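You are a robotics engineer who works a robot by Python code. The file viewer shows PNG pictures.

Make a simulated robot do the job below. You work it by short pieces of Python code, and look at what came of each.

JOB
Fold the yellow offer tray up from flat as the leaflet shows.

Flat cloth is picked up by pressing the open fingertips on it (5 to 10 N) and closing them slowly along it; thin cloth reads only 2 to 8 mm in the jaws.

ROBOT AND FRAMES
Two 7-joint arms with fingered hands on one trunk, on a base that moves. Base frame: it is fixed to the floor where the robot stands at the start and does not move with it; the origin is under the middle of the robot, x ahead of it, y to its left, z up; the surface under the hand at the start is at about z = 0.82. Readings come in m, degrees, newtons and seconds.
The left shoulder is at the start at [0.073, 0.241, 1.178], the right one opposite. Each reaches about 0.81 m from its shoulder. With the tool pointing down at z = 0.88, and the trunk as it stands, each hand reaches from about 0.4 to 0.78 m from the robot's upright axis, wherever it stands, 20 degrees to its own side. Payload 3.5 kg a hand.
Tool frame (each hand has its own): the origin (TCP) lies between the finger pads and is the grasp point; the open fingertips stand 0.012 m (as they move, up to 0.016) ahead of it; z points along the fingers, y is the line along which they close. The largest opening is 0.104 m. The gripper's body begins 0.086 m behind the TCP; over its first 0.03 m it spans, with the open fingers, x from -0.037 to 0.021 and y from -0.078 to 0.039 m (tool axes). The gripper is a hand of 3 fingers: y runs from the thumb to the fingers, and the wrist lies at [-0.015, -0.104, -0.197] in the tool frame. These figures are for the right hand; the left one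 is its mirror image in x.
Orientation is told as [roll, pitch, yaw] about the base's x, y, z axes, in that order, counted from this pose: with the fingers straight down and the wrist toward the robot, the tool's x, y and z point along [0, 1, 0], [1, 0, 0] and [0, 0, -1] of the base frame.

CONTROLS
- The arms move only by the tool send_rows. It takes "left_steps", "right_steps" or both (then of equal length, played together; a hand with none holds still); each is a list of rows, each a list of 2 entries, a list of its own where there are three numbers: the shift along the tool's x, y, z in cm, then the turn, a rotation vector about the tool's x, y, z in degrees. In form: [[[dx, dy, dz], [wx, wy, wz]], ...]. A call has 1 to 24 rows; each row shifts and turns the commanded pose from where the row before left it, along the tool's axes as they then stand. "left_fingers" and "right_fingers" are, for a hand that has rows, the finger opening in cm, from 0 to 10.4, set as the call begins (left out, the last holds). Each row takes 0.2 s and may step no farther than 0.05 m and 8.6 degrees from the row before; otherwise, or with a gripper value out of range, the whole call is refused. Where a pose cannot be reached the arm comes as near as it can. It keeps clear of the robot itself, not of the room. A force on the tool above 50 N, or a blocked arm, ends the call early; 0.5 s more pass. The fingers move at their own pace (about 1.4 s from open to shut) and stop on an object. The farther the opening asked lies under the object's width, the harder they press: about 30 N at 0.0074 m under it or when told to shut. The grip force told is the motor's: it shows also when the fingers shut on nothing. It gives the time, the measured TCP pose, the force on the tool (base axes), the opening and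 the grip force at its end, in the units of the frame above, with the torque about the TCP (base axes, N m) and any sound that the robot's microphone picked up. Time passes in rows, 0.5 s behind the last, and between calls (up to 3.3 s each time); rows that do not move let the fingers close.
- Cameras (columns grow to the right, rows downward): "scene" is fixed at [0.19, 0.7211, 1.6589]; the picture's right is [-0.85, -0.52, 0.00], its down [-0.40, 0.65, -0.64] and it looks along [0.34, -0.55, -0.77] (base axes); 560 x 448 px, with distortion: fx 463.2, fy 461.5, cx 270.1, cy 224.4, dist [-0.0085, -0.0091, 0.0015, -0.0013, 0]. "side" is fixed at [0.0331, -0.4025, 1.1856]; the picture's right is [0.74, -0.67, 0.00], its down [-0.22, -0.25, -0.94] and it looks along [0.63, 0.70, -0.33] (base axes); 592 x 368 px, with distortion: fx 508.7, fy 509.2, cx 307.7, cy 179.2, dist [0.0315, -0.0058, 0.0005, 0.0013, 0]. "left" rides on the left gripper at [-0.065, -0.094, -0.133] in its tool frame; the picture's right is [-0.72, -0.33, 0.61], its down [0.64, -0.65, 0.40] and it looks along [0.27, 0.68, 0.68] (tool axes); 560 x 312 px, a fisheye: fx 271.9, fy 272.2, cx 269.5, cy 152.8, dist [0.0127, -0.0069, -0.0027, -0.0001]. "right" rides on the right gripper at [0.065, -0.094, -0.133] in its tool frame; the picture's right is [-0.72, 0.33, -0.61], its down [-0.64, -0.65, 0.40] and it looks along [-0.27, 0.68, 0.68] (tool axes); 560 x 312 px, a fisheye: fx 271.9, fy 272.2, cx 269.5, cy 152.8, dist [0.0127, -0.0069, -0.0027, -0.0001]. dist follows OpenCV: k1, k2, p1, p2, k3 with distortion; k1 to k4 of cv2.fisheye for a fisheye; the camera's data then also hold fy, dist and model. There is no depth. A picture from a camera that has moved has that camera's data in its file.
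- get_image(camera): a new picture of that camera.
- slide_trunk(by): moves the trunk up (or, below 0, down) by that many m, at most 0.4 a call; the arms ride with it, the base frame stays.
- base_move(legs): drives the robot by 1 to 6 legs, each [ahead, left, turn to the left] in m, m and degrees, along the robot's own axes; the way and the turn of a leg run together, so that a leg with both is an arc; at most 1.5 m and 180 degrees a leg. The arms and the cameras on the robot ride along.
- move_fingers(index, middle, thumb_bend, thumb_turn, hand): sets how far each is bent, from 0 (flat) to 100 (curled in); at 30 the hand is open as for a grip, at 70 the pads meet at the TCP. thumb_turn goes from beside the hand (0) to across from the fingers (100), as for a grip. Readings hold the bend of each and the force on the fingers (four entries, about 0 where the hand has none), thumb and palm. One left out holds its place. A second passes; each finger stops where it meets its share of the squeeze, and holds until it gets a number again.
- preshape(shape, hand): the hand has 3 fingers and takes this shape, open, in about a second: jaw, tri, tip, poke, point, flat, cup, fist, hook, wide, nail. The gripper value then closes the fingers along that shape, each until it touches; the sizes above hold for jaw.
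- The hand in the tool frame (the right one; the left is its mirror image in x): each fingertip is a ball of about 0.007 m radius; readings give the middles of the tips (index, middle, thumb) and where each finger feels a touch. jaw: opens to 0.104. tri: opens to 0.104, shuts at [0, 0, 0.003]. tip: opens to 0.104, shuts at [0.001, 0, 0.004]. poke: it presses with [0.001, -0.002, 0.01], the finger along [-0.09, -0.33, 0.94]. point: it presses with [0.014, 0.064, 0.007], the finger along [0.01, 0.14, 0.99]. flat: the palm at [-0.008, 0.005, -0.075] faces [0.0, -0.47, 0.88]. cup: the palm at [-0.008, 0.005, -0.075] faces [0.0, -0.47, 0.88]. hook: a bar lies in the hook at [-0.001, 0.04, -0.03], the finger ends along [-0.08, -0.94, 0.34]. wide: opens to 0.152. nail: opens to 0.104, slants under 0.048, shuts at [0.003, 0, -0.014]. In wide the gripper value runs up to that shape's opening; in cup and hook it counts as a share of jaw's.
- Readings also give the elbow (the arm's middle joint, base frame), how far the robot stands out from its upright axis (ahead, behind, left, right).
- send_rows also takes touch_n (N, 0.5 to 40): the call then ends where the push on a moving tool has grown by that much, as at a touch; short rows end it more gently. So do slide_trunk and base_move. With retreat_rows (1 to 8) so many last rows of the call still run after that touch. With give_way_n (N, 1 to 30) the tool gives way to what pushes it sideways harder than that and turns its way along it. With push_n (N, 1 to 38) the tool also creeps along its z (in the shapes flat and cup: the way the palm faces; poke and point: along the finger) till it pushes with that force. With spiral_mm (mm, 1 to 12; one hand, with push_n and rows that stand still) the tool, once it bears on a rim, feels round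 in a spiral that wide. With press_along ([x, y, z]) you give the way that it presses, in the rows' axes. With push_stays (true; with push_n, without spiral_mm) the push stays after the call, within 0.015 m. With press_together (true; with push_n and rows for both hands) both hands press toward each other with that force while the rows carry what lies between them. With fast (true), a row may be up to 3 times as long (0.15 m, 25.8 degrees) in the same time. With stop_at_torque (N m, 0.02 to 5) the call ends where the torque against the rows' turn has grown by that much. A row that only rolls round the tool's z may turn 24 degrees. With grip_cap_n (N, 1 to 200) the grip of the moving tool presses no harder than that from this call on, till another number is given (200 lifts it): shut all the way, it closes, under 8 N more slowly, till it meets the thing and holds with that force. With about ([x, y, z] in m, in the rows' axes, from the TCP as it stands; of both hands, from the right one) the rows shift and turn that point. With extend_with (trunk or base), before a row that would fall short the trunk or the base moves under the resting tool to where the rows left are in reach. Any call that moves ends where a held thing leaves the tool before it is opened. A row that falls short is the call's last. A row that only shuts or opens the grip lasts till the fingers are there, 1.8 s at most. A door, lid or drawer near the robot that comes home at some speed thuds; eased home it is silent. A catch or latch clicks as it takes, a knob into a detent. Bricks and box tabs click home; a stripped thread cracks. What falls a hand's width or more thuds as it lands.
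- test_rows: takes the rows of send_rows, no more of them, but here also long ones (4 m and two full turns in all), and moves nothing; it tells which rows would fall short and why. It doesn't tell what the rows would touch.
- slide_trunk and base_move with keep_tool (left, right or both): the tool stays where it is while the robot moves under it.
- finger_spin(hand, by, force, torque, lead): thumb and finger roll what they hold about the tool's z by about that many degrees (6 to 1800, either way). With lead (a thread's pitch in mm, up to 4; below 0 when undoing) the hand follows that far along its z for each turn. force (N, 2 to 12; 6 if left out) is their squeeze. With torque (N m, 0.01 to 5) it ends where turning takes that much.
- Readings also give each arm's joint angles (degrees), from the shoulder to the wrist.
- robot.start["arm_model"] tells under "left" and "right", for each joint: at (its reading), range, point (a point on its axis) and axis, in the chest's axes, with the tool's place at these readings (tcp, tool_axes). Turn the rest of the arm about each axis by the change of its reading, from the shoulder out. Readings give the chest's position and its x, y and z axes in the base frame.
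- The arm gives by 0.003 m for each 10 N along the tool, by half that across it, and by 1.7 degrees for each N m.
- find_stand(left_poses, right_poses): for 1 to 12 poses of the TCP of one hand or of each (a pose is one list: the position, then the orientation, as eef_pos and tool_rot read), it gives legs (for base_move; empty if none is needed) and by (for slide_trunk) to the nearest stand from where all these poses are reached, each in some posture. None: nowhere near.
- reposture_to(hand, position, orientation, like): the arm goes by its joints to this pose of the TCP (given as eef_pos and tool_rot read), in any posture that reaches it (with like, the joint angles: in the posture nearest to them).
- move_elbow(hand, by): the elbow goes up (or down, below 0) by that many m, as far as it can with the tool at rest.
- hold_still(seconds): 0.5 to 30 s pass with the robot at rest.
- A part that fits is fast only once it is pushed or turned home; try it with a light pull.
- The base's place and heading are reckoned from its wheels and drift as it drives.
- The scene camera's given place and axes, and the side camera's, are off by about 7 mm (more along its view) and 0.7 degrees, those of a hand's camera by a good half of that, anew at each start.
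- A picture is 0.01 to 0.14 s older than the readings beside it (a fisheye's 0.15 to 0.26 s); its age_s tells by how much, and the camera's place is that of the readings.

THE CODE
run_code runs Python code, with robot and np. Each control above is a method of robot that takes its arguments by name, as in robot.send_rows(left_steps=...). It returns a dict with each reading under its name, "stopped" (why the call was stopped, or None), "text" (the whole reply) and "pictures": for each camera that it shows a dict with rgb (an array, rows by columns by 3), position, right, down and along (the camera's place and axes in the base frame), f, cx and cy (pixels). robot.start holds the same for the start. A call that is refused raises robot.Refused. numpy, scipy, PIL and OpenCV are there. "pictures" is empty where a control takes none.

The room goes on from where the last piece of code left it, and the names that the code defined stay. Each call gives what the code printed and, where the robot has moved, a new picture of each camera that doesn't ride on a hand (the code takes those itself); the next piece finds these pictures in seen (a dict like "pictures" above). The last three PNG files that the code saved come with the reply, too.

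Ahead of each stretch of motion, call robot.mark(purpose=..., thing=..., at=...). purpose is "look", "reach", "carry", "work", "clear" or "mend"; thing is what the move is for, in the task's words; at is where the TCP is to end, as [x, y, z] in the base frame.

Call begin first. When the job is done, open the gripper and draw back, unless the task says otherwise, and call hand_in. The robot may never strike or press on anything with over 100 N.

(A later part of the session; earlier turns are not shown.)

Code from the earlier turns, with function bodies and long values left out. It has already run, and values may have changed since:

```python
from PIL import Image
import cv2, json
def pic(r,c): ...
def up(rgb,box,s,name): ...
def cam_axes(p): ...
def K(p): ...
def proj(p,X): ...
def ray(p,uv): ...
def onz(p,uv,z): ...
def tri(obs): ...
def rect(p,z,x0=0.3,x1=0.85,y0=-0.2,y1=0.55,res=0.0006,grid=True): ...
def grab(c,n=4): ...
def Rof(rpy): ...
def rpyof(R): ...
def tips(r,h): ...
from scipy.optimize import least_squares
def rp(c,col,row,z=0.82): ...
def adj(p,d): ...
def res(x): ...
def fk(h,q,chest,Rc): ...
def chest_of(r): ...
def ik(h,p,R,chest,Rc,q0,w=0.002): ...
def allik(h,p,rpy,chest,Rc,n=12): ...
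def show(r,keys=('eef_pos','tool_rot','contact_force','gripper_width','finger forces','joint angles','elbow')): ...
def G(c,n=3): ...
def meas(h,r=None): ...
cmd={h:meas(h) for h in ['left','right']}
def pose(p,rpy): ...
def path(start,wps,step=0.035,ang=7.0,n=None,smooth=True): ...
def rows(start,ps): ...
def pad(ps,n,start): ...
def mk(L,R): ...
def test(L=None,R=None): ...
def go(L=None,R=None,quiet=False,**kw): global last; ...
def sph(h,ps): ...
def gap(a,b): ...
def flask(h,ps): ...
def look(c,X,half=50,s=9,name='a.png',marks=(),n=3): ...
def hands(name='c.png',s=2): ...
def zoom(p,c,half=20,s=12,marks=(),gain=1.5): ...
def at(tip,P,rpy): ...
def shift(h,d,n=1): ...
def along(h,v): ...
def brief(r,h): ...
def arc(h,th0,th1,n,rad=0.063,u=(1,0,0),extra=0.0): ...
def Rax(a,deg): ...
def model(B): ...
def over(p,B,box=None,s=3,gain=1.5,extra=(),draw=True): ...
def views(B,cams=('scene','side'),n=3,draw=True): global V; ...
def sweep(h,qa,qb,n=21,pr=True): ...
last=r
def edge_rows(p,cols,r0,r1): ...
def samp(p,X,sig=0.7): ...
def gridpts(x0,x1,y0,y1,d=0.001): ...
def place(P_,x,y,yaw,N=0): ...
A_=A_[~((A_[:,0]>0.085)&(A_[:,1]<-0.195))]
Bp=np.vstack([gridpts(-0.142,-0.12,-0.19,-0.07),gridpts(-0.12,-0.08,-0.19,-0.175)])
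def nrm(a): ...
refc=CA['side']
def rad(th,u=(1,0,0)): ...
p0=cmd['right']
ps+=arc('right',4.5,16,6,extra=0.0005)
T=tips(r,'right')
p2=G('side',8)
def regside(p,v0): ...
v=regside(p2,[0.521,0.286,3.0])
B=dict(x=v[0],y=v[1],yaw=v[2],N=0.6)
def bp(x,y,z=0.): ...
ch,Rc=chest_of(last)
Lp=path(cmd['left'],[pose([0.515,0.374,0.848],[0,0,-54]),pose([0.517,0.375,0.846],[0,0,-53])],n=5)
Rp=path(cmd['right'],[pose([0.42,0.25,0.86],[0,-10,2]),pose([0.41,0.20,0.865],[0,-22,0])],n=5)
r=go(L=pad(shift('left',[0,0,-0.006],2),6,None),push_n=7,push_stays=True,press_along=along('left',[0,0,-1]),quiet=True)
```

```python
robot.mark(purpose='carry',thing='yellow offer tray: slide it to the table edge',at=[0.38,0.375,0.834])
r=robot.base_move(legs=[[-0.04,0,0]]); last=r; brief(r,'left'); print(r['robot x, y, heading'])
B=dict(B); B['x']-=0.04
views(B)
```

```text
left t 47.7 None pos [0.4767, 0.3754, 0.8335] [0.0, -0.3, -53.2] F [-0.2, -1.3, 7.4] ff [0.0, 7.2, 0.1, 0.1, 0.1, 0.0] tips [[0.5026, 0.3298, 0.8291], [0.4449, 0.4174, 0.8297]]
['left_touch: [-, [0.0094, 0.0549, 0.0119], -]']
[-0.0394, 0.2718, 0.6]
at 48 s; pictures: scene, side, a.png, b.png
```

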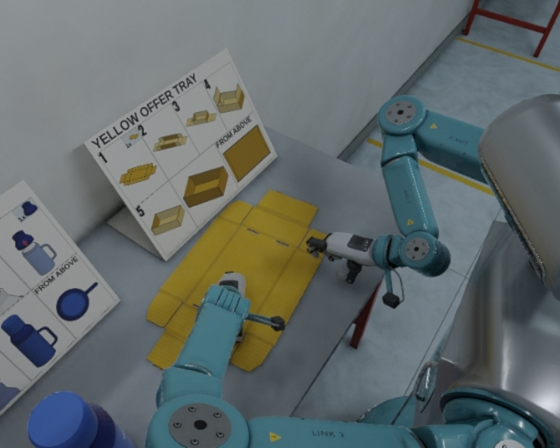

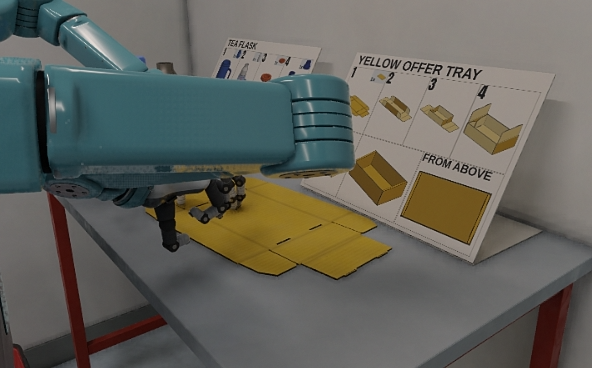

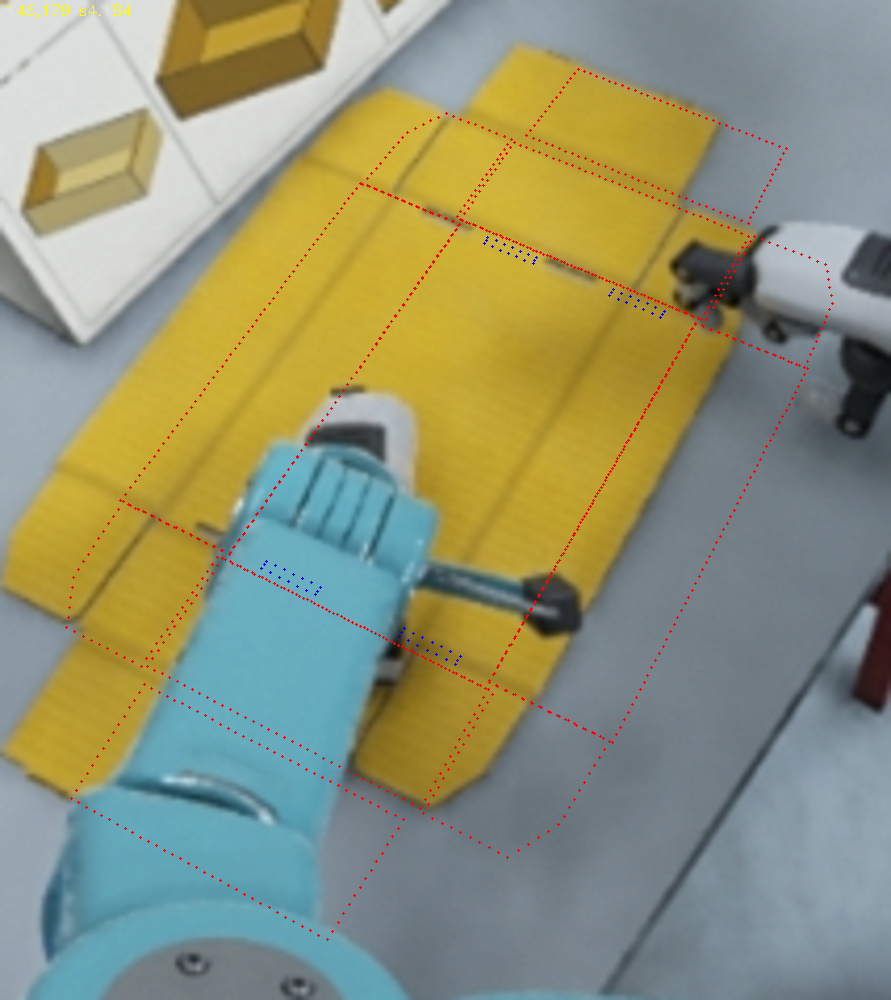

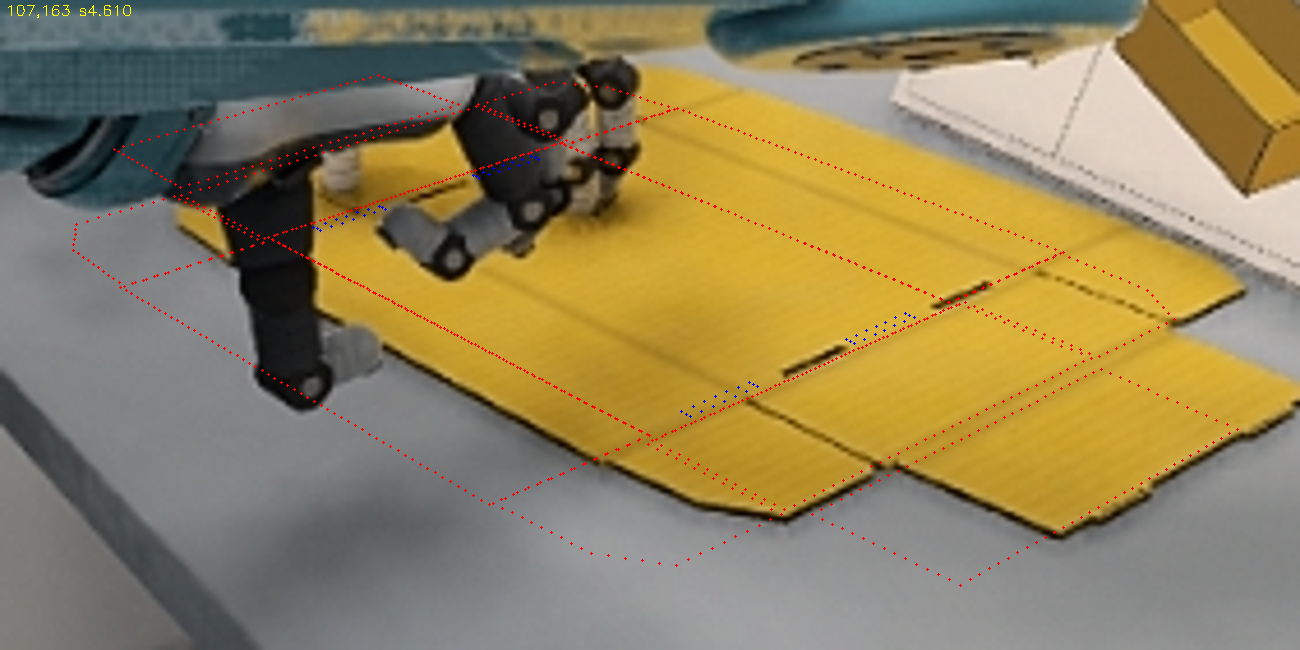

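```python
B['x']+=0.04
ch,Rc=chest_of(last); q0=np.array(last['left_joint angles'])
PT=np.array([-0.014,0.063,0.0])
tgt=at(PT,[0.535,0.30,0.90],[0,-10,-65]); print(tgt[0])
QB=[ik('left',tgt[0],tgt[1],ch,Rc,np.array(l,float)) for l in ([80,25,-70,85,80,-67,-20],[100,28,-100,85,90,-50,-10])]
for q in QB: print(np.round(q[0]),q[1:],np.round(fk('left',q[0],ch,Rc)[2][3],3))
def dev(qa,qb):
    P_=np.array([fk('left',qa+(qb-qa)*t,ch,Rc)[0] for t in np.linspace(0,1,15)]); a,b=P_[0],P_[-1]
    t=np.clip((P_-a)@(b-a)/((b-a)@(b-a)),0,1); return np.linalg.norm(P_-a-t[:,None]*(b-a),axis=1).max(),np.linalg.norm(np.diff(P_,axis=0),axis=1).sum(),P_[:,2].min()
for A in [(.40,.45,.95),(.36,.50,.98),(.32,.52,1.0),(.30,.58,1.02),(.34,.45,1.0),(.28,.65,1.02),(.36,.52,1.10)]:
  for rpy in ([0,0,-30],[0,-20,-20],[0,0,-60]):
    qa,e1,e2=ik('left',np.array(A),Rof(rpy),ch,Rc,q0)
    if e1>0.002: continue
    print(A,rpy,np.round(qa),[(np.round(dev(qa,q[0]),2).tolist(),round(sweep('left',qa,q[0],13,False)[0],3)) for q in QB])
```

```text
[0.52146785 0.36214661 0.88906016]
[ 76.  39. -61.  97.  84. -58. -17.] (np.float64(2.55292812625028e-06), np.float64(0.0004374815867978822)) [0.281 0.684 1.01 ]
[ 97.  43. -91.  97.  99. -40. -18.] (np.float64(2.1049682911486513e-06), np.float64(0.0005552926876603317)) [0.289 0.699 1.086]
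(0.4, 0.45, 0.95) [0, 0, -30] [-35. 122.  51. 137.  74. -48.  54.] [([0.21, 0.54, 0.87], np.float64(-0.018)), ([0.18, 0.48, 0.89], np.float64(-0.003))]
(0.4, 0.45, 0.95) [0, 0, -60] [-43. 118.  58. 126. 103. -43.  -2.] [([0.2, 0.53, 0.87], np.float64(-0.011)), ([0.18, 0.48, 0.89], np.float64(-0.003))]
(0.36, 0.5, 0.98) [0, 0, -30] [-31. 104.  58. 143.  85. -60.  39.] [([0.13, 0.41, 0.89], np.float64(0.008)), ([0.09, 0.35, 0.89], np.float64(0.019))]
(0.36, 0.5, 0.98) [0, 0, -60] [-38. 103.  63. 132. 109. -56.  -9.] [([0.14, 0.43, 0.88], np.float64(-0.003)), ([0.11, 0.37, 0.89], np.float64(0.004))]
(0.32, 0.52, 1.0) [0, 0, -60] [-36.  94.  69. 137. 113. -65.  -9.] [([0.11, 0.39, 0.89], np.float64(0.004)), ([0.08, 0.35, 0.89], np.float64(0.014))]
(0.3, 0.58, 1.02) [0, 0, -30] [ 47. 131. -24. 143. 127. -37.  -6.] [([0.08, 0.39, 0.89], np.float64(0.011)), ([0.07, 0.38, 0.89], np.float64(0.013))]
(0.3, 0.58, 1.02) [0, 0, -60] [ 44. 118. -22. 132. 140. -54. -42.] [([0.07, 0.38, 0.89], np.float64(0.003)), ([0.06, 0.37, 0.89], np.float64(0.003))]
(0.34, 0.45, 1.0) [0, 0, -60] [-34. 111.  63. 137. 108. -53.   5.] [([0.18, 0.47, 0.89], np.float64(-0.003)), ([0.15, 0.41, 0.89], np.float64(0.007))]
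(0.28, 0.65, 1.02) [0, 0, -30] [ 57. 136. -42. 136. 139. -43. -30.] [([0.08, 0.44, 0.89], np.float64(0.001)), ([0.07, 0.43, 0.89], np.float64(0.002))]
(0.28, 0.65, 1.02) [0, 0, -60] [ 52. 126. -38. 125. 149. -60. -63.] [([0.08, 0.44, 0.89], np.float64(-0.011)), ([0.07, 0.43, 0.89], np.float64(-0.01))]
(0.36, 0.52, 1.1) [0, 0, -30] [-19. 107.  69. 129. 109. -74.  27.] [([0.15, 0.49, 0.89], np.float64(-0.013)), ([0.12, 0.44, 0.89], np.float64(-0.002))]
(0.36, 0.52, 1.1) [0, 0, -60] [-29. 107.  75. 119. 125. -74. -11.] [([0.17, 0.53, 0.89], np.float64(-0.023)), ([0.14, 0.47, 0.89], np.float64(-0.018))]
at 48 s; pictures: none, as the robot has not moved
```

```python
ch0=ch.copy(); ch=ch0+[-0.13,0,0]
tgt=at(PT,[0.53,0.295,0.92],[0,-10,-55]); print(tgt[0])
QB=[ik('left',tgt[0],tgt[1],ch,Rc,np.array(l,float)) for l in ([80,20,-70,65,80,-67,-20],[95,22,-100,65,90,-50,-10])]
for q in QB: print(np.round(q[0]),np.round(q[1:],4),np.round(fk('left',q[0],ch,Rc)[2][3],3))
for A in [(.30,.45,.95),(.28,.48,.96),(.26,.50,.97),(.24,.53,.98),(.28,.54,.98)]:
  for rpy in ([0,0,-45],):
    qa,e1,e2=ik('left',np.array(A),Rof(rpy),ch,Rc,q0)
    if e1>0.002: continue
    print(A,rpy,np.round(qa),[(np.round(dev(qa,q[0]),2).tolist(),np.round(sweep('left',qa,q[0],13,False),3).tolist()) for q in QB])
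```

```text
[0.50588179 0.35385263 0.90906016]
[ 85.  23. -61.  65.  83. -59. -23.] [0.     0.0002] [0.199 0.61  1.036]
[ 97.  27. -85.  65. 102. -46. -24.] [0.     0.0008] [0.203 0.624 1.085]
(0.3, 0.45, 0.95) [0, 0, -45] [-38. 124.  51. 125.  92. -40.  22.] [([0.3, 0.79, 0.85], [-0.0, 0.84]), ([0.27, 0.73, 0.85], [0.016, 0.842])]
(0.28, 0.48, 0.96) [0, 0, -45] [-36. 114.  53. 129.  94. -45.  16.] [([0.24, 0.69, 0.85], [0.016, 0.847]), ([0.21, 0.63, 0.86], [0.03, 0.85])]
(0.26, 0.5, 0.97) [0, 0, -45] [-35. 107.  56. 132.  96. -51.  12.] [([0.21, 0.63, 0.86], [0.029, 0.854]), ([0.18, 0.56, 0.87], [0.044, 0.859])]
(0.24, 0.53, 0.98) [0, 0, -45] [-37.  98.  62. 133.  99. -59.   6.] [([0.18, 0.58, 0.86], [0.04, 0.86]), ([0.14, 0.52, 0.87], [0.049, 0.868])]
(0.28, 0.54, 0.98) [0, 0, -45] [-37. 103.  60. 124. 102. -56.  -0.] [([0.19, 0.63, 0.85], [0.028, 0.845]), ([0.16, 0.57, 0.86], [0.039, 0.853])]
at 48 s; pictures: none, as the robot has not moved
```

```python
for A in [(.26,.50,.98),(.26,.53,.98),(.26,.56,.98)]:
  for Bq in [A,(A[0]+.08,A[1]-.02,A[2]-.01)]:
    qa,e1,e2=ik('left',np.array(A),Rof([0,0,-45]),ch,Rc,q0)
    qb,f1,f2=ik('left',np.array(Bq),Rof([0,-5,-50]),ch,Rc,np.array([75,65,-60,125,100,-60,0.]),w=0.01)
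    print(A,np.round(Bq,2),np.round(qa),np.round(qb),round(e1,4),round(f1,4),np.round(dev(qa,qb),2),np.round(sweep('left',qa,qb,13,False),3),np.round(fk('left',qb,ch,Rc)[2][3],2))
ch=ch0
cmd['left']=meas('left'); cmd['left']=(cmd['left'][0]-[0,0,0.004],cmd['left'][1])
Lp=path(cmd['left'],[pose([0.465,0.39,0.88],[0,0,-52]),pose([0.39,0.53,0.98],[0,0,-45])]); print(len(Lp)); test(Lp)
```

```text
(0.26, 0.5, 0.98) [0.26 0.5  0.98] [-35. 107.  57. 131.  98. -53.  12.] [ 82.  77. -54. 131.  94. -63.   4.] 0.0 0.0 [0.07 0.15 0.98] [0.196 0.972] [0.01 0.8  1.09]
(0.26, 0.5, 0.98) [0.34 0.48 0.97] [-35. 107.  57. 131.  98. -53.  12.] [ 85.  62. -59. 115.  89. -66.   0.] 0.0 0.0 [0.1  0.25 0.96] [0.145 0.955] [0.08 0.77 1.07]
(0.26, 0.53, 0.98) [0.26 0.53 0.98] [-36. 101.  60. 129. 100. -57.   4.] [ 80.  82. -54. 129. 100. -61.  -4.] 0.0 0.0 [0.05 0.1  0.98] [0.195 0.973] [-0.01  0.81  1.1 ]
(0.26, 0.53, 0.98) [0.34 0.51 0.97] [-36. 101.  60. 129. 100. -57.   4.] [ 83.  66. -57. 113.  93. -65.  -6.] 0.0 0.0 [0.08 0.2  0.96] [0.144 0.956] [0.06 0.78 1.08]
(0.26, 0.56, 0.98) [0.26 0.56 0.98] [-38.  97.  63. 127. 103. -60.  -3.] [ 80.  86. -54. 126. 105. -60. -12.] 0.0 0.0001 [0.03 0.05 0.98] [0.191 0.974] [-0.04  0.81  1.11]
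(0.26, 0.56, 0.98) [0.34 0.54 0.97] [-38.  97.  63. 127. 103. -60.  -3.] [ 82.  69. -56. 110.  97. -65. -12.] 0.0 0.0001 [0.06 0.16 0.96] [0.139 0.956] [0.05 0.79 1.08]
8
every row is in reach
left fingertips at the last pose, as now bent (base frame): [[0.423, 0.489, 0.981], [0.436, 0.499, 0.981], [0.353, 0.568, 0.981]]
at 48 s; pictures: scene, side
```

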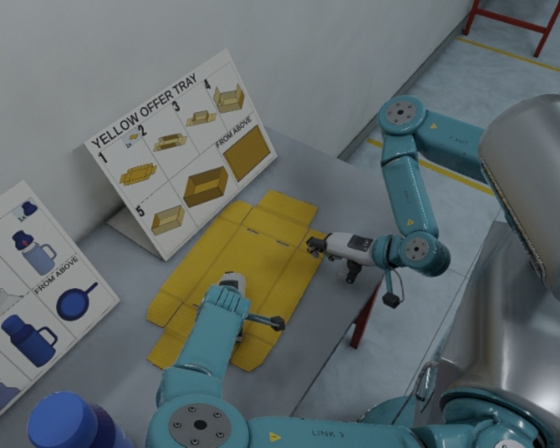

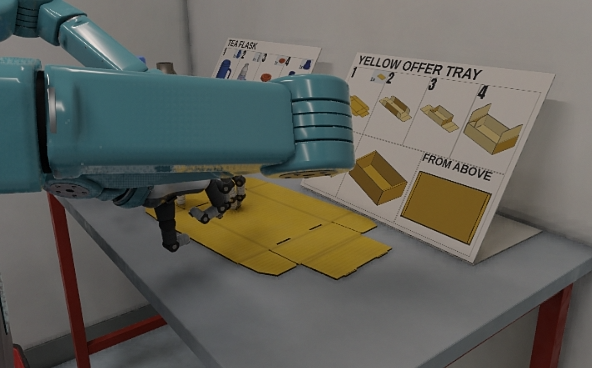

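```python
robot.mark(purpose='mend',thing='yellow offer tray: new hold with the finger pad',at=[0.34,0.48,0.97])
Lp=path(cmd['left'],[pose([0.465,0.39,0.88],[0,0,-52]),pose([0.39,0.51,0.98],[0,0,-45])])
r=go(Lp,quiet=True); brief(r,'left')
r=robot.base_move(legs=[[-0.13,0,0]]); last=r; print(r['stopped'],r['robot x, y, heading'],r['left_eef_pos'],r['left_joint angles'])
if r['stopped'] is None:
    r=robot.preshape(shape='point',hand='left'); last=r; print(r['left_fingertips'])
    r=robot.reposture_to(hand='left',position=[0.34,0.48,0.97],orientation=[0,-5,-50],like=[88,62,-62,115,90,-64,0]); last=r; show(r)
```

```text
left t 49.9 None pos [0.3898, 0.5085, 0.9831] [0.0, 0.0, -45.3] F [-0.2, -0.1, -0.1] ff [0.1, 0.1, 0.0, 0.1, 0.1, 0.0] tips [[0.4217, 0.4669, 0.9784], [0.3525, 0.5457, 0.9796]]
None [-0.1718, 0.2716, 0.5] [0.2604, 0.5088, 0.9818] [-23.9, 107.3, 46.3, 130.8, 101.2, -50.8, 8.1]
[[-0.0136, 0.0638, -0.0014], [0.01, -0.0081, -0.0521], [-0.0191, 0.0333, -0.0273]]
t 56.9 stopped None
  left {'eef_pos': [0.3407, 0.4801, 0.97], 'tool_rot': [0.1, -5.1, -50.2], 'contact_force': [0.8, 0.0, 0.4], 'gripper_width': 0.096, 'finger forces': [0.0, 0.0, 0.0, 0.0, 0.0, 0.0], 'joint angles': [88.4, 63.2, -63.2, 115.2, 90.2, -63.4, 0.0], 'elbow': [0.0795, 0.7718, 1.0827]}
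  right {'eef_pos': [0.2439, 0.2041, 0.8645], 'tool_rot': [0.0, -21.0, 0.0], 'contact_force': [-0.2, -0.4, 0.7], 'gripper_width': 0.0481, 'finger forces': [0.0, 0.0, 0.1, 0.0, 0.0, 0.0], 'joint angles': [96.9, 19.8, -112.4, 143.6, 19.3, -114.5, 120.5], 'elbow': [0.2195, -0.0462, 1.0692]}
at 57 s; pictures: scene, side
```

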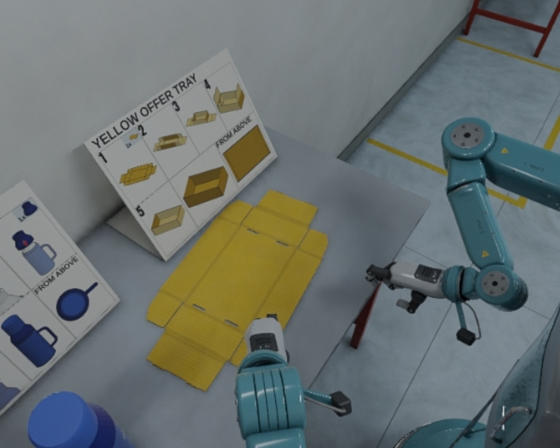

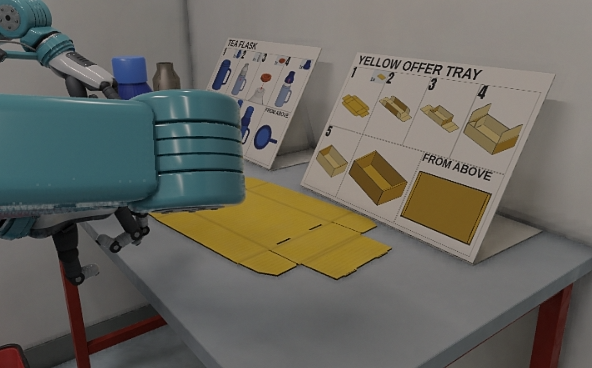

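```python
cmd['left']=meas('left'); cmd['right']=meas('right'); ch,Rc=chest_of(last)
PT=np.array([-0.0136,0.0638,-0.0014])
robot.mark(purpose='reach',thing='yellow offer tray: floor',at=[0.51,0.355,0.828])
Lp=path(cmd['left'],[at(PT,[0.50,0.33,0.89],[0,-5,-56]),at(PT,[0.533,0.297,0.838],[0,-5,-60])])
t=robot.test_rows(**mk(Lp,None))['text']; print(t)
if t.startswith('every'):
    r=go(Lp)
    r=go(L=pad(shift('left',[0,0,-0.006],2),5,None),push_n=6,push_stays=True,press_along=along('left',[0,0,-1]),quiet=True); brief(r,'left'); print(r['left_fingertips'])
    p=G('scene');Image.fromarray(over(p,B,s=-1,extra=list(tips(r,'left'))+list(tips(r,'right')),box=(130,170,450,400))).save('a.png')
    hands('b.png')
```

```text
every row is in reach
left fingertips at the last pose, as now bent (base frame): [[0.532, 0.299, 0.836], [0.515, 0.375, 0.887], [0.511, 0.326, 0.86]]
left err mm [2.  1.5 0.2] deg [0.2 0.2 0.3]
t 59.3 stopped None
  left {'eef_pos': [0.5151, 0.3602, 0.8312], 'tool_rot': [-0.1, -4.7, -59.7], 'contact_force': [-0.7, -0.1, 0.0], 'gripper_width': 0.096, 'finger forces': [0.0, 0.0, 0.0, 0.1, 0.1, 0.1], 'joint angles': [84.1, 17.4, -67.1, 49.1, 91.0, -56.6, -39.8], 'elbow': [0.2079, 0.578, 1.0269]}
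  right {'eef_pos': [0.2439, 0.204, 0.8644], 'tool_rot': [0.0, -21.0, 0.0], 'contact_force': [0.0, -0.1, -0.2], 'gripper_width': 0.0481, 'finger forces': [0.1, 0.0, 0.0, 0.0, 0.0, 0.0], 'joint angles': [97.0, 19.8, -112.3, 143.7, 19.4, -114.6, 120.5], 'elbow': [0.2193, -0.0438, 1.0676]}
   > left joints allow a turn about the tool's z of: [10.0, -120.0]
left t 60.4 None pos [0.5146, 0.3603, 0.8207] [-0.2, -5.7, -59.7] F [-1.9, 1.5, 6.2] ff [6.4, 0.0, 0.0, 0.1, 0.1, 0.0] tips [[0.5345, 0.2992, 0.827], [0.514, 0.3268, 0.8509]]
['left_touch: [[-0.0146, 0.0627, 0.0047], -, -]']
[[-0.0136, 0.0631, 0.0], [0.0103, -0.0068, -0.0566], [-0.0175, 0.0315, -0.0271]]
at 60 s; pictures: scene, side, a.png, b.png
```

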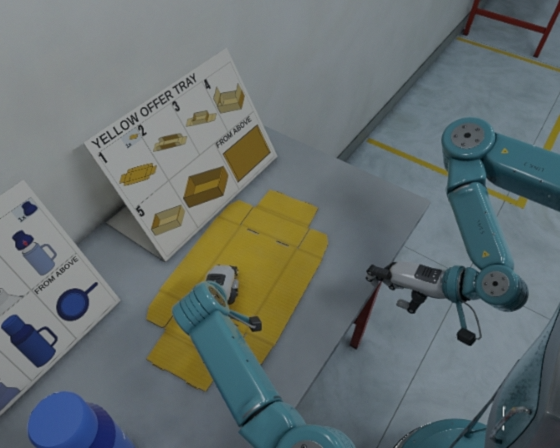

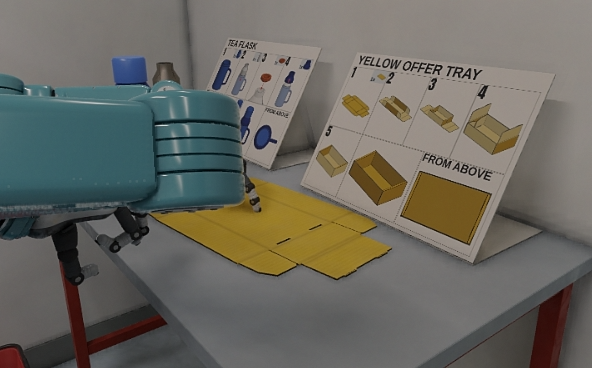

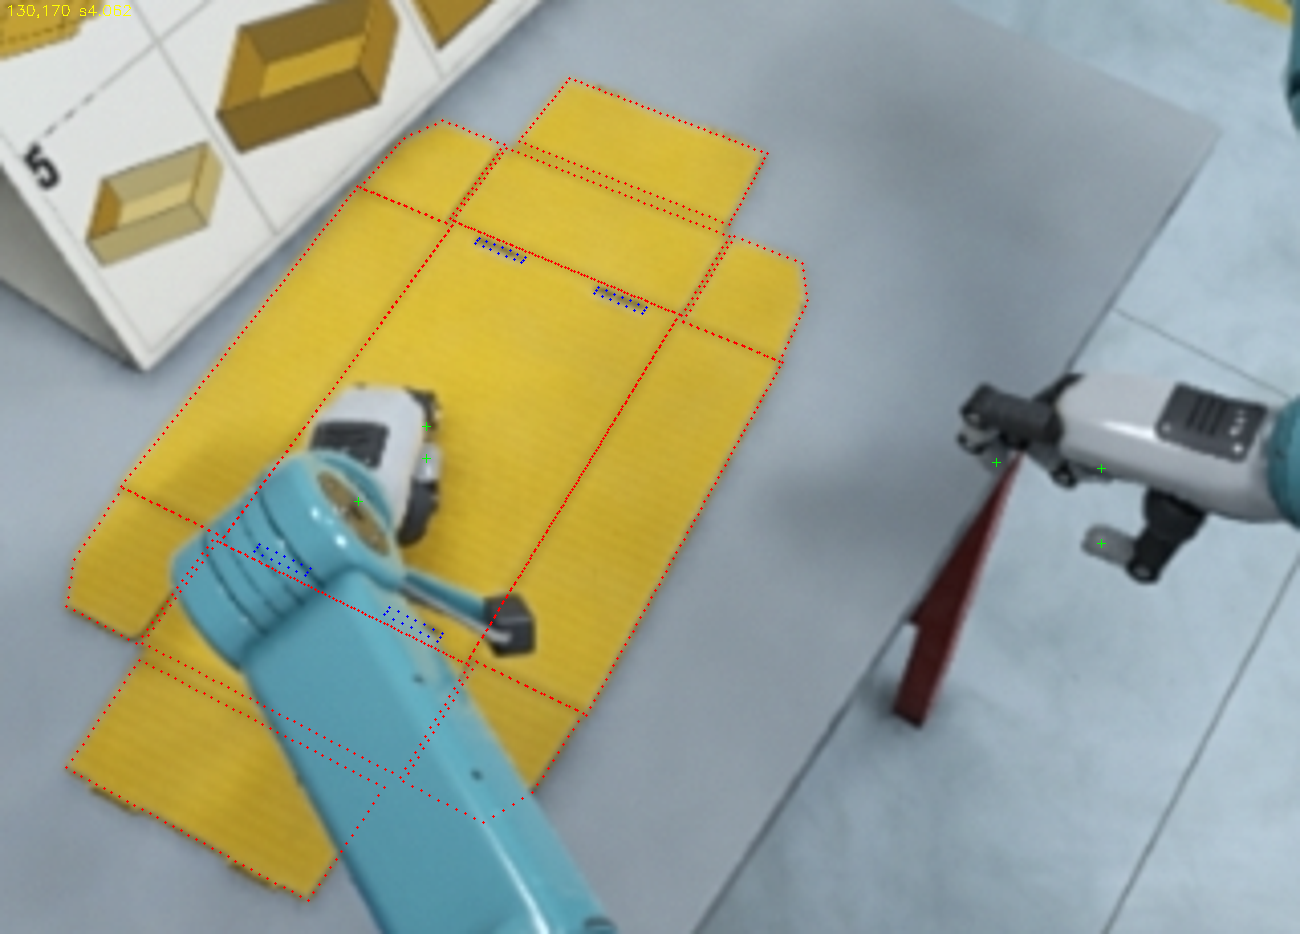

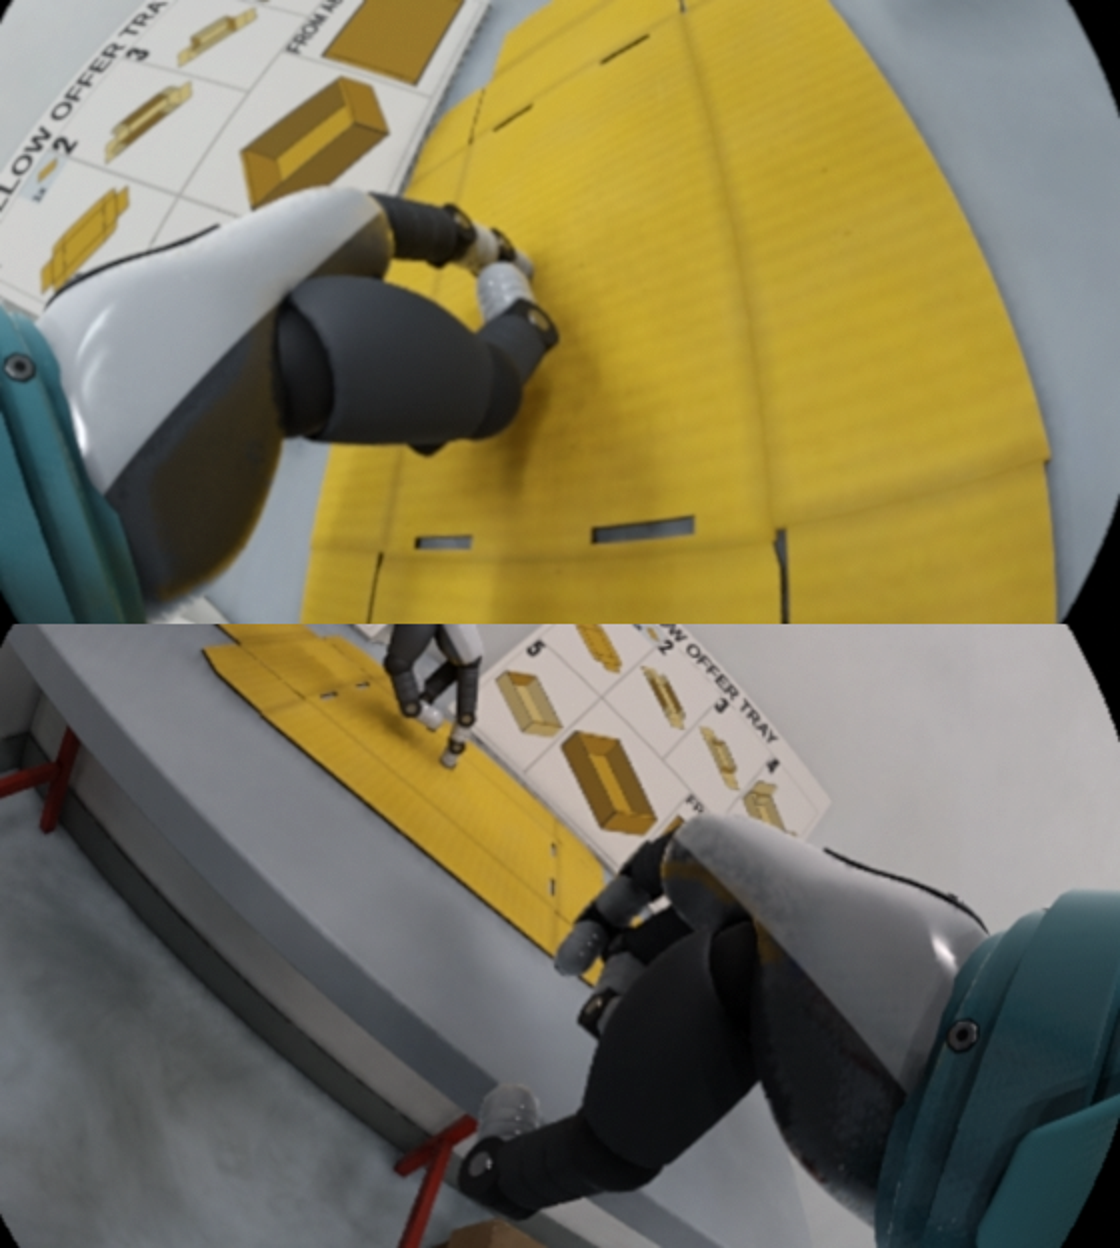

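```python
PT=np.array([-0.0136,0.0631,0.0])
robot.mark(purpose='carry',thing='yellow offer tray: slide the near wall over the table edge',at=[0.377,0.35,0.821])
cmd['left']=meas('left'); t0=cmd['left'][0]+cmd['left'][1]@PT
Lp=path(cmd['left'],[at(PT,t0+[-0.07,-0.005,0],[0,-5.7,-64])],n=5)
r=go(Lp,push_n=6,push_stays=True,press_along=along('left',[0,0,-1]),quiet=True); brief(r,'left')
B['x']-=0.07; B['y']-=0.005
views(B)
```

```text
left t 62.0 None pos [0.4509, 0.3574, 0.8205] [0.2, -5.9, -63.7] F [1.6, -0.7, 5.5] ff [6.1, 0.2, 0.0, 0.0, 0.0, 0.1] tips [[0.4665, 0.2951, 0.8269], [0.4478, 0.324, 0.8506]]
['left_touch: [[-0.0149, 0.0631, 0.0037], -, -]']
at 62 s; pictures: scene, side, a.png, b.png
```

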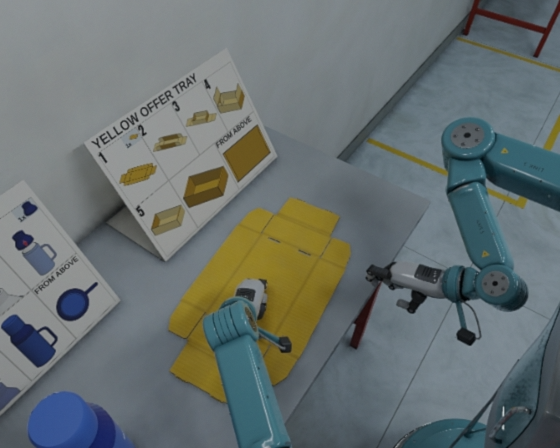

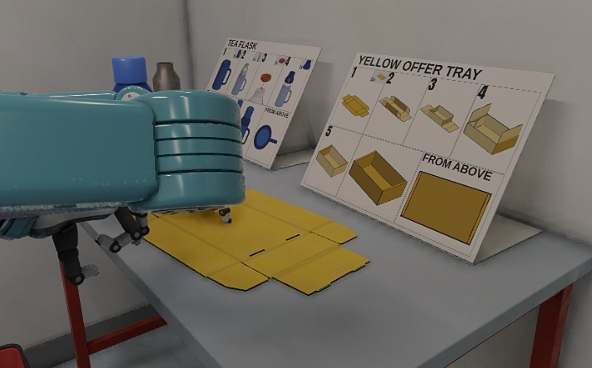

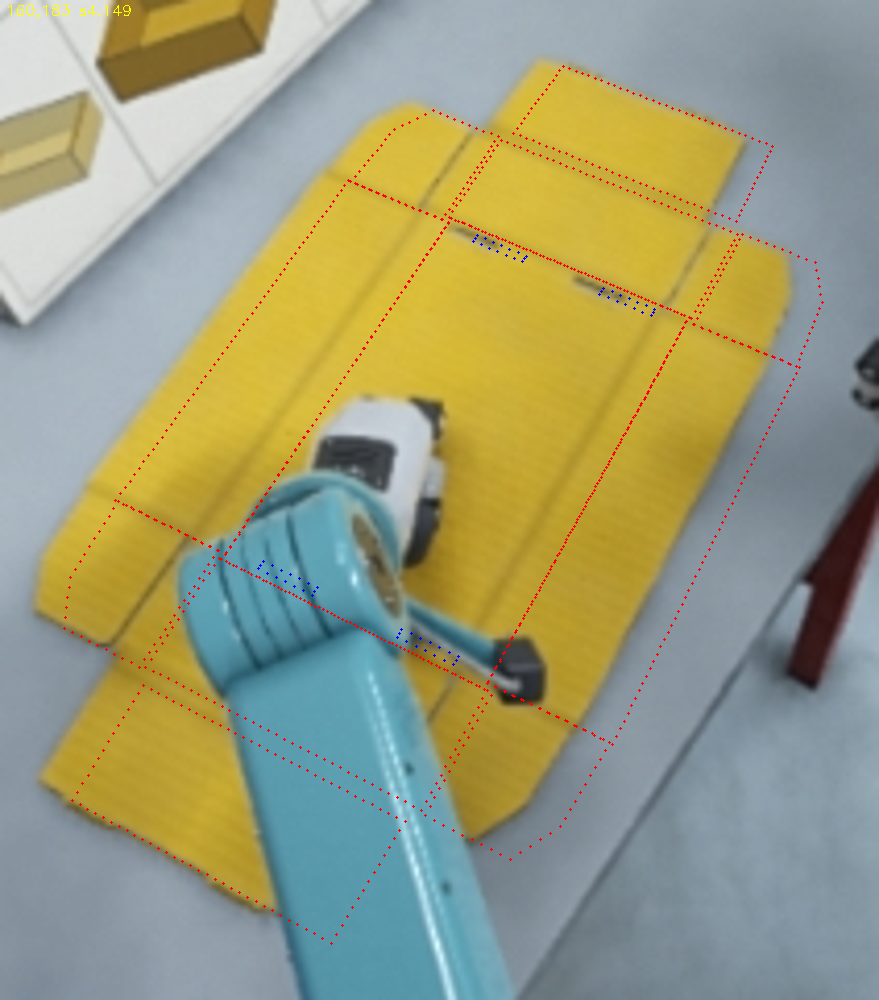

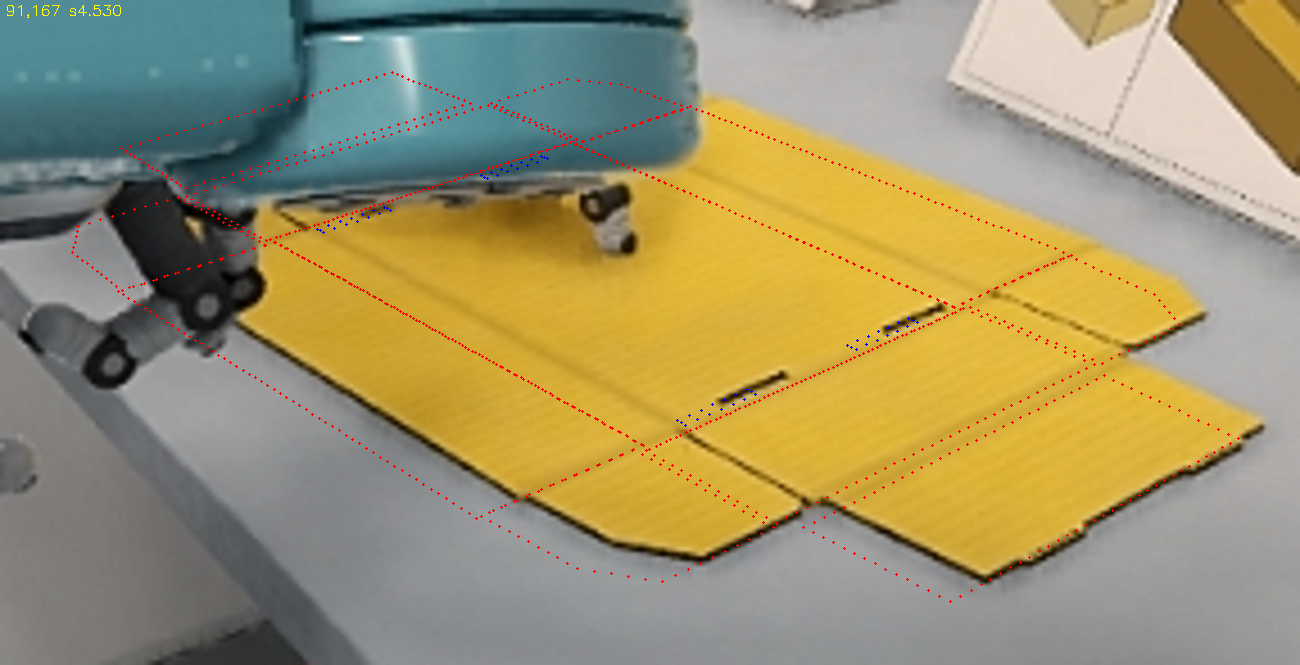

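```python
from scipy.optimize import minimize
def masks(p):
    im=p['rgb'].astype(float); R_,G_,B_=im[...,0],im[...,1],im[...,2]; s=im.sum(2)+1
    yel=np.clip(((R_+G_)/2-B_)/s*3/0.9,0,1)   # about 1 on yellow, 0 on grey
    v=s/3; teal=(G_-R_)/s>0.075
    ok=(~teal)&((v>45)|(yel>0.6))
    ok=cv2.erode(ok.astype(np.uint8),np.ones((2,2),np.uint8))>0
    return yel,ok
def sil(p,B,box,ss=3):
    im=np.zeros(((box[3]-box[1])*ss,(box[2]-box[0])*ss),np.uint8)
    M=model(B)
    for e in 'RL': M['t'+e]=np.array([M[e][3],M[e][2],M[e+'i'][1],M[e+'i'][0]])
    for k,v in M.items():
        if k[0]=='s': continue
        if p['model']=='fisheye': v=np.vstack([np.linspace(v[i],v[(i+1)%len(v)],8,endpoint=False) for i in range(len(v))])
        u=((proj(p,v)-box[:2]+.5)*ss-.5)
        cv2.fillPoly(im,[np.round(u*16).astype(np.int32)],255,cv2.LINE_8,4)
    return cv2.resize(im,(box[2]-box[0],box[3]-box[1]),interpolation=cv2.INTER_AREA)/255.
def fit(B,keys,V_):
    data=[]
    for p in V_:
        hh,ww=p['rgb'].shape[:2]; uv=proj(p,np.vstack(list(model(B).values())))
        box=(max(0,int(uv[:,0].min())-20),max(0,int(uv[:,1].min())-20),min(ww,int(uv[:,0].max())+20),min(hh,int(uv[:,1].max())+20))
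        y,ok=masks(p); sl=np.s_[box[1]:box[3],box[0]:box[2]]; data.append((p,box,y[sl],ok[sl]))
    sc=np.array([0.003 if k in 'xyz' else (1. if k=='yaw' else 5.) for k in keys]); v0=np.array([B.get(k,0.8224 if k=='z' else 0.) for k in keys])
    def f(v):
        Bq=dict(B); Bq.update(zip(keys,v0+v*sc))
        return sum((np.abs(sil(p,Bq,box)-y)*ok).sum() for p,box,y,ok in data)
    s=minimize(f,np.zeros(len(keys)),method='Nelder-Mead',options=dict(initial_simplex=np.vstack([np.zeros(len(keys)),np.eye(len(keys))*1.5]),xatol=0.03,fatol=0.5,maxfev=900))
    Bq=dict(B); Bq.update({k:round(float(x),4) for k,x in zip(keys,v0+s.x*sc)}); print(Bq,round(s.fun)); return Bq
def draw(B,cams=('scene','side'),dr=True):
    for c,nm in zip(cams,'abc'): Image.fromarray(over(V[c],B,s=-1,draw=dr,box=(0,0,560,312) if c in('left','right') else None)).save(nm+'.png')
B['x']+=0.014
B=fit(B,['x','y','yaw'],[V['scene'],V['side']]); draw(B)
for uv in [(430,202),(330,356),(275,437)]: print(onz(V['scene'],uv,0.8205))
```

```text
{'x': 0.4688, 'y': 0.2815, 'yaw': 3.4584, 'N': 0.6} 5644
[ 0.25160393 -0.12825895  0.8205    ]
[0.28007025 0.35233004 0.8205    ]
[0.29362785 0.53019665 0.8205    ]
at 62 s; pictures: a.png, b.png
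```

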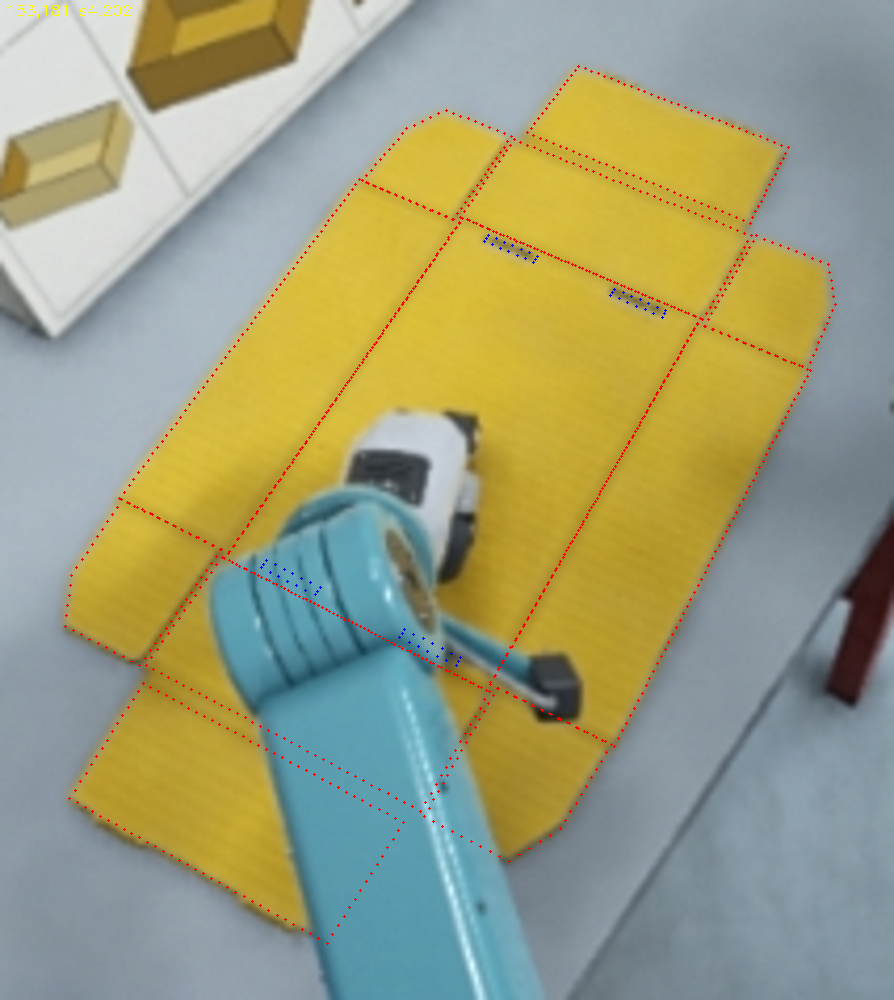

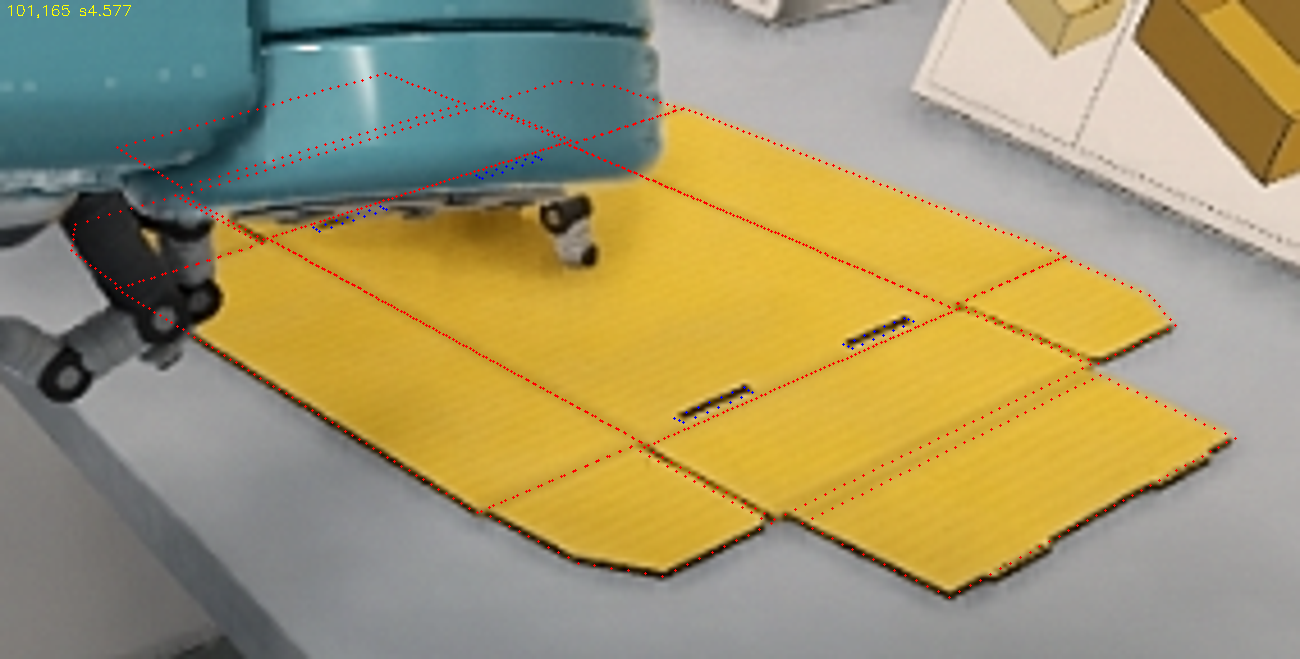

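```python
cmd['left']=meas('left'); t0=cmd['left'][0]+cmd['left'][1]@PT
Lp=path(cmd['left'],[at(PT,t0+[-0.097,-0.003,0],[0,-5.9,-70])],n=8)
r=go(Lp,push_n=7,push_stays=True,press_along=along('left',[0,0,-1]),quiet=True); brief(r,'left')
B['x']-=0.092; B['y']-=0.003
V={c:G(c) for c in ('scene','side','right')}
B=fit(B,['x','y','yaw'],[V['scene'],V['side']]); draw(B,('scene','side','right'))
```

```text
left t 64.0 None pos [0.3607, 0.3565, 0.8211] [-0.1, -6.3, -69.9] F [3.6, 1.2, 7.4] ff [7.5, 0.0, 0.0, 0.0, 0.1, 0.0] tips [[0.3684, 0.294, 0.828], [0.354, 0.3239, 0.8515]]
['left_touch: [[-0.0149, 0.0633, 0.005], -, -]']
{'x': 0.4002, 'y': 0.2801, 'yaw': 0.3742, 'N': 0.6} 5364
at 64 s; pictures: scene, side, a.png, b.png, c.png
```

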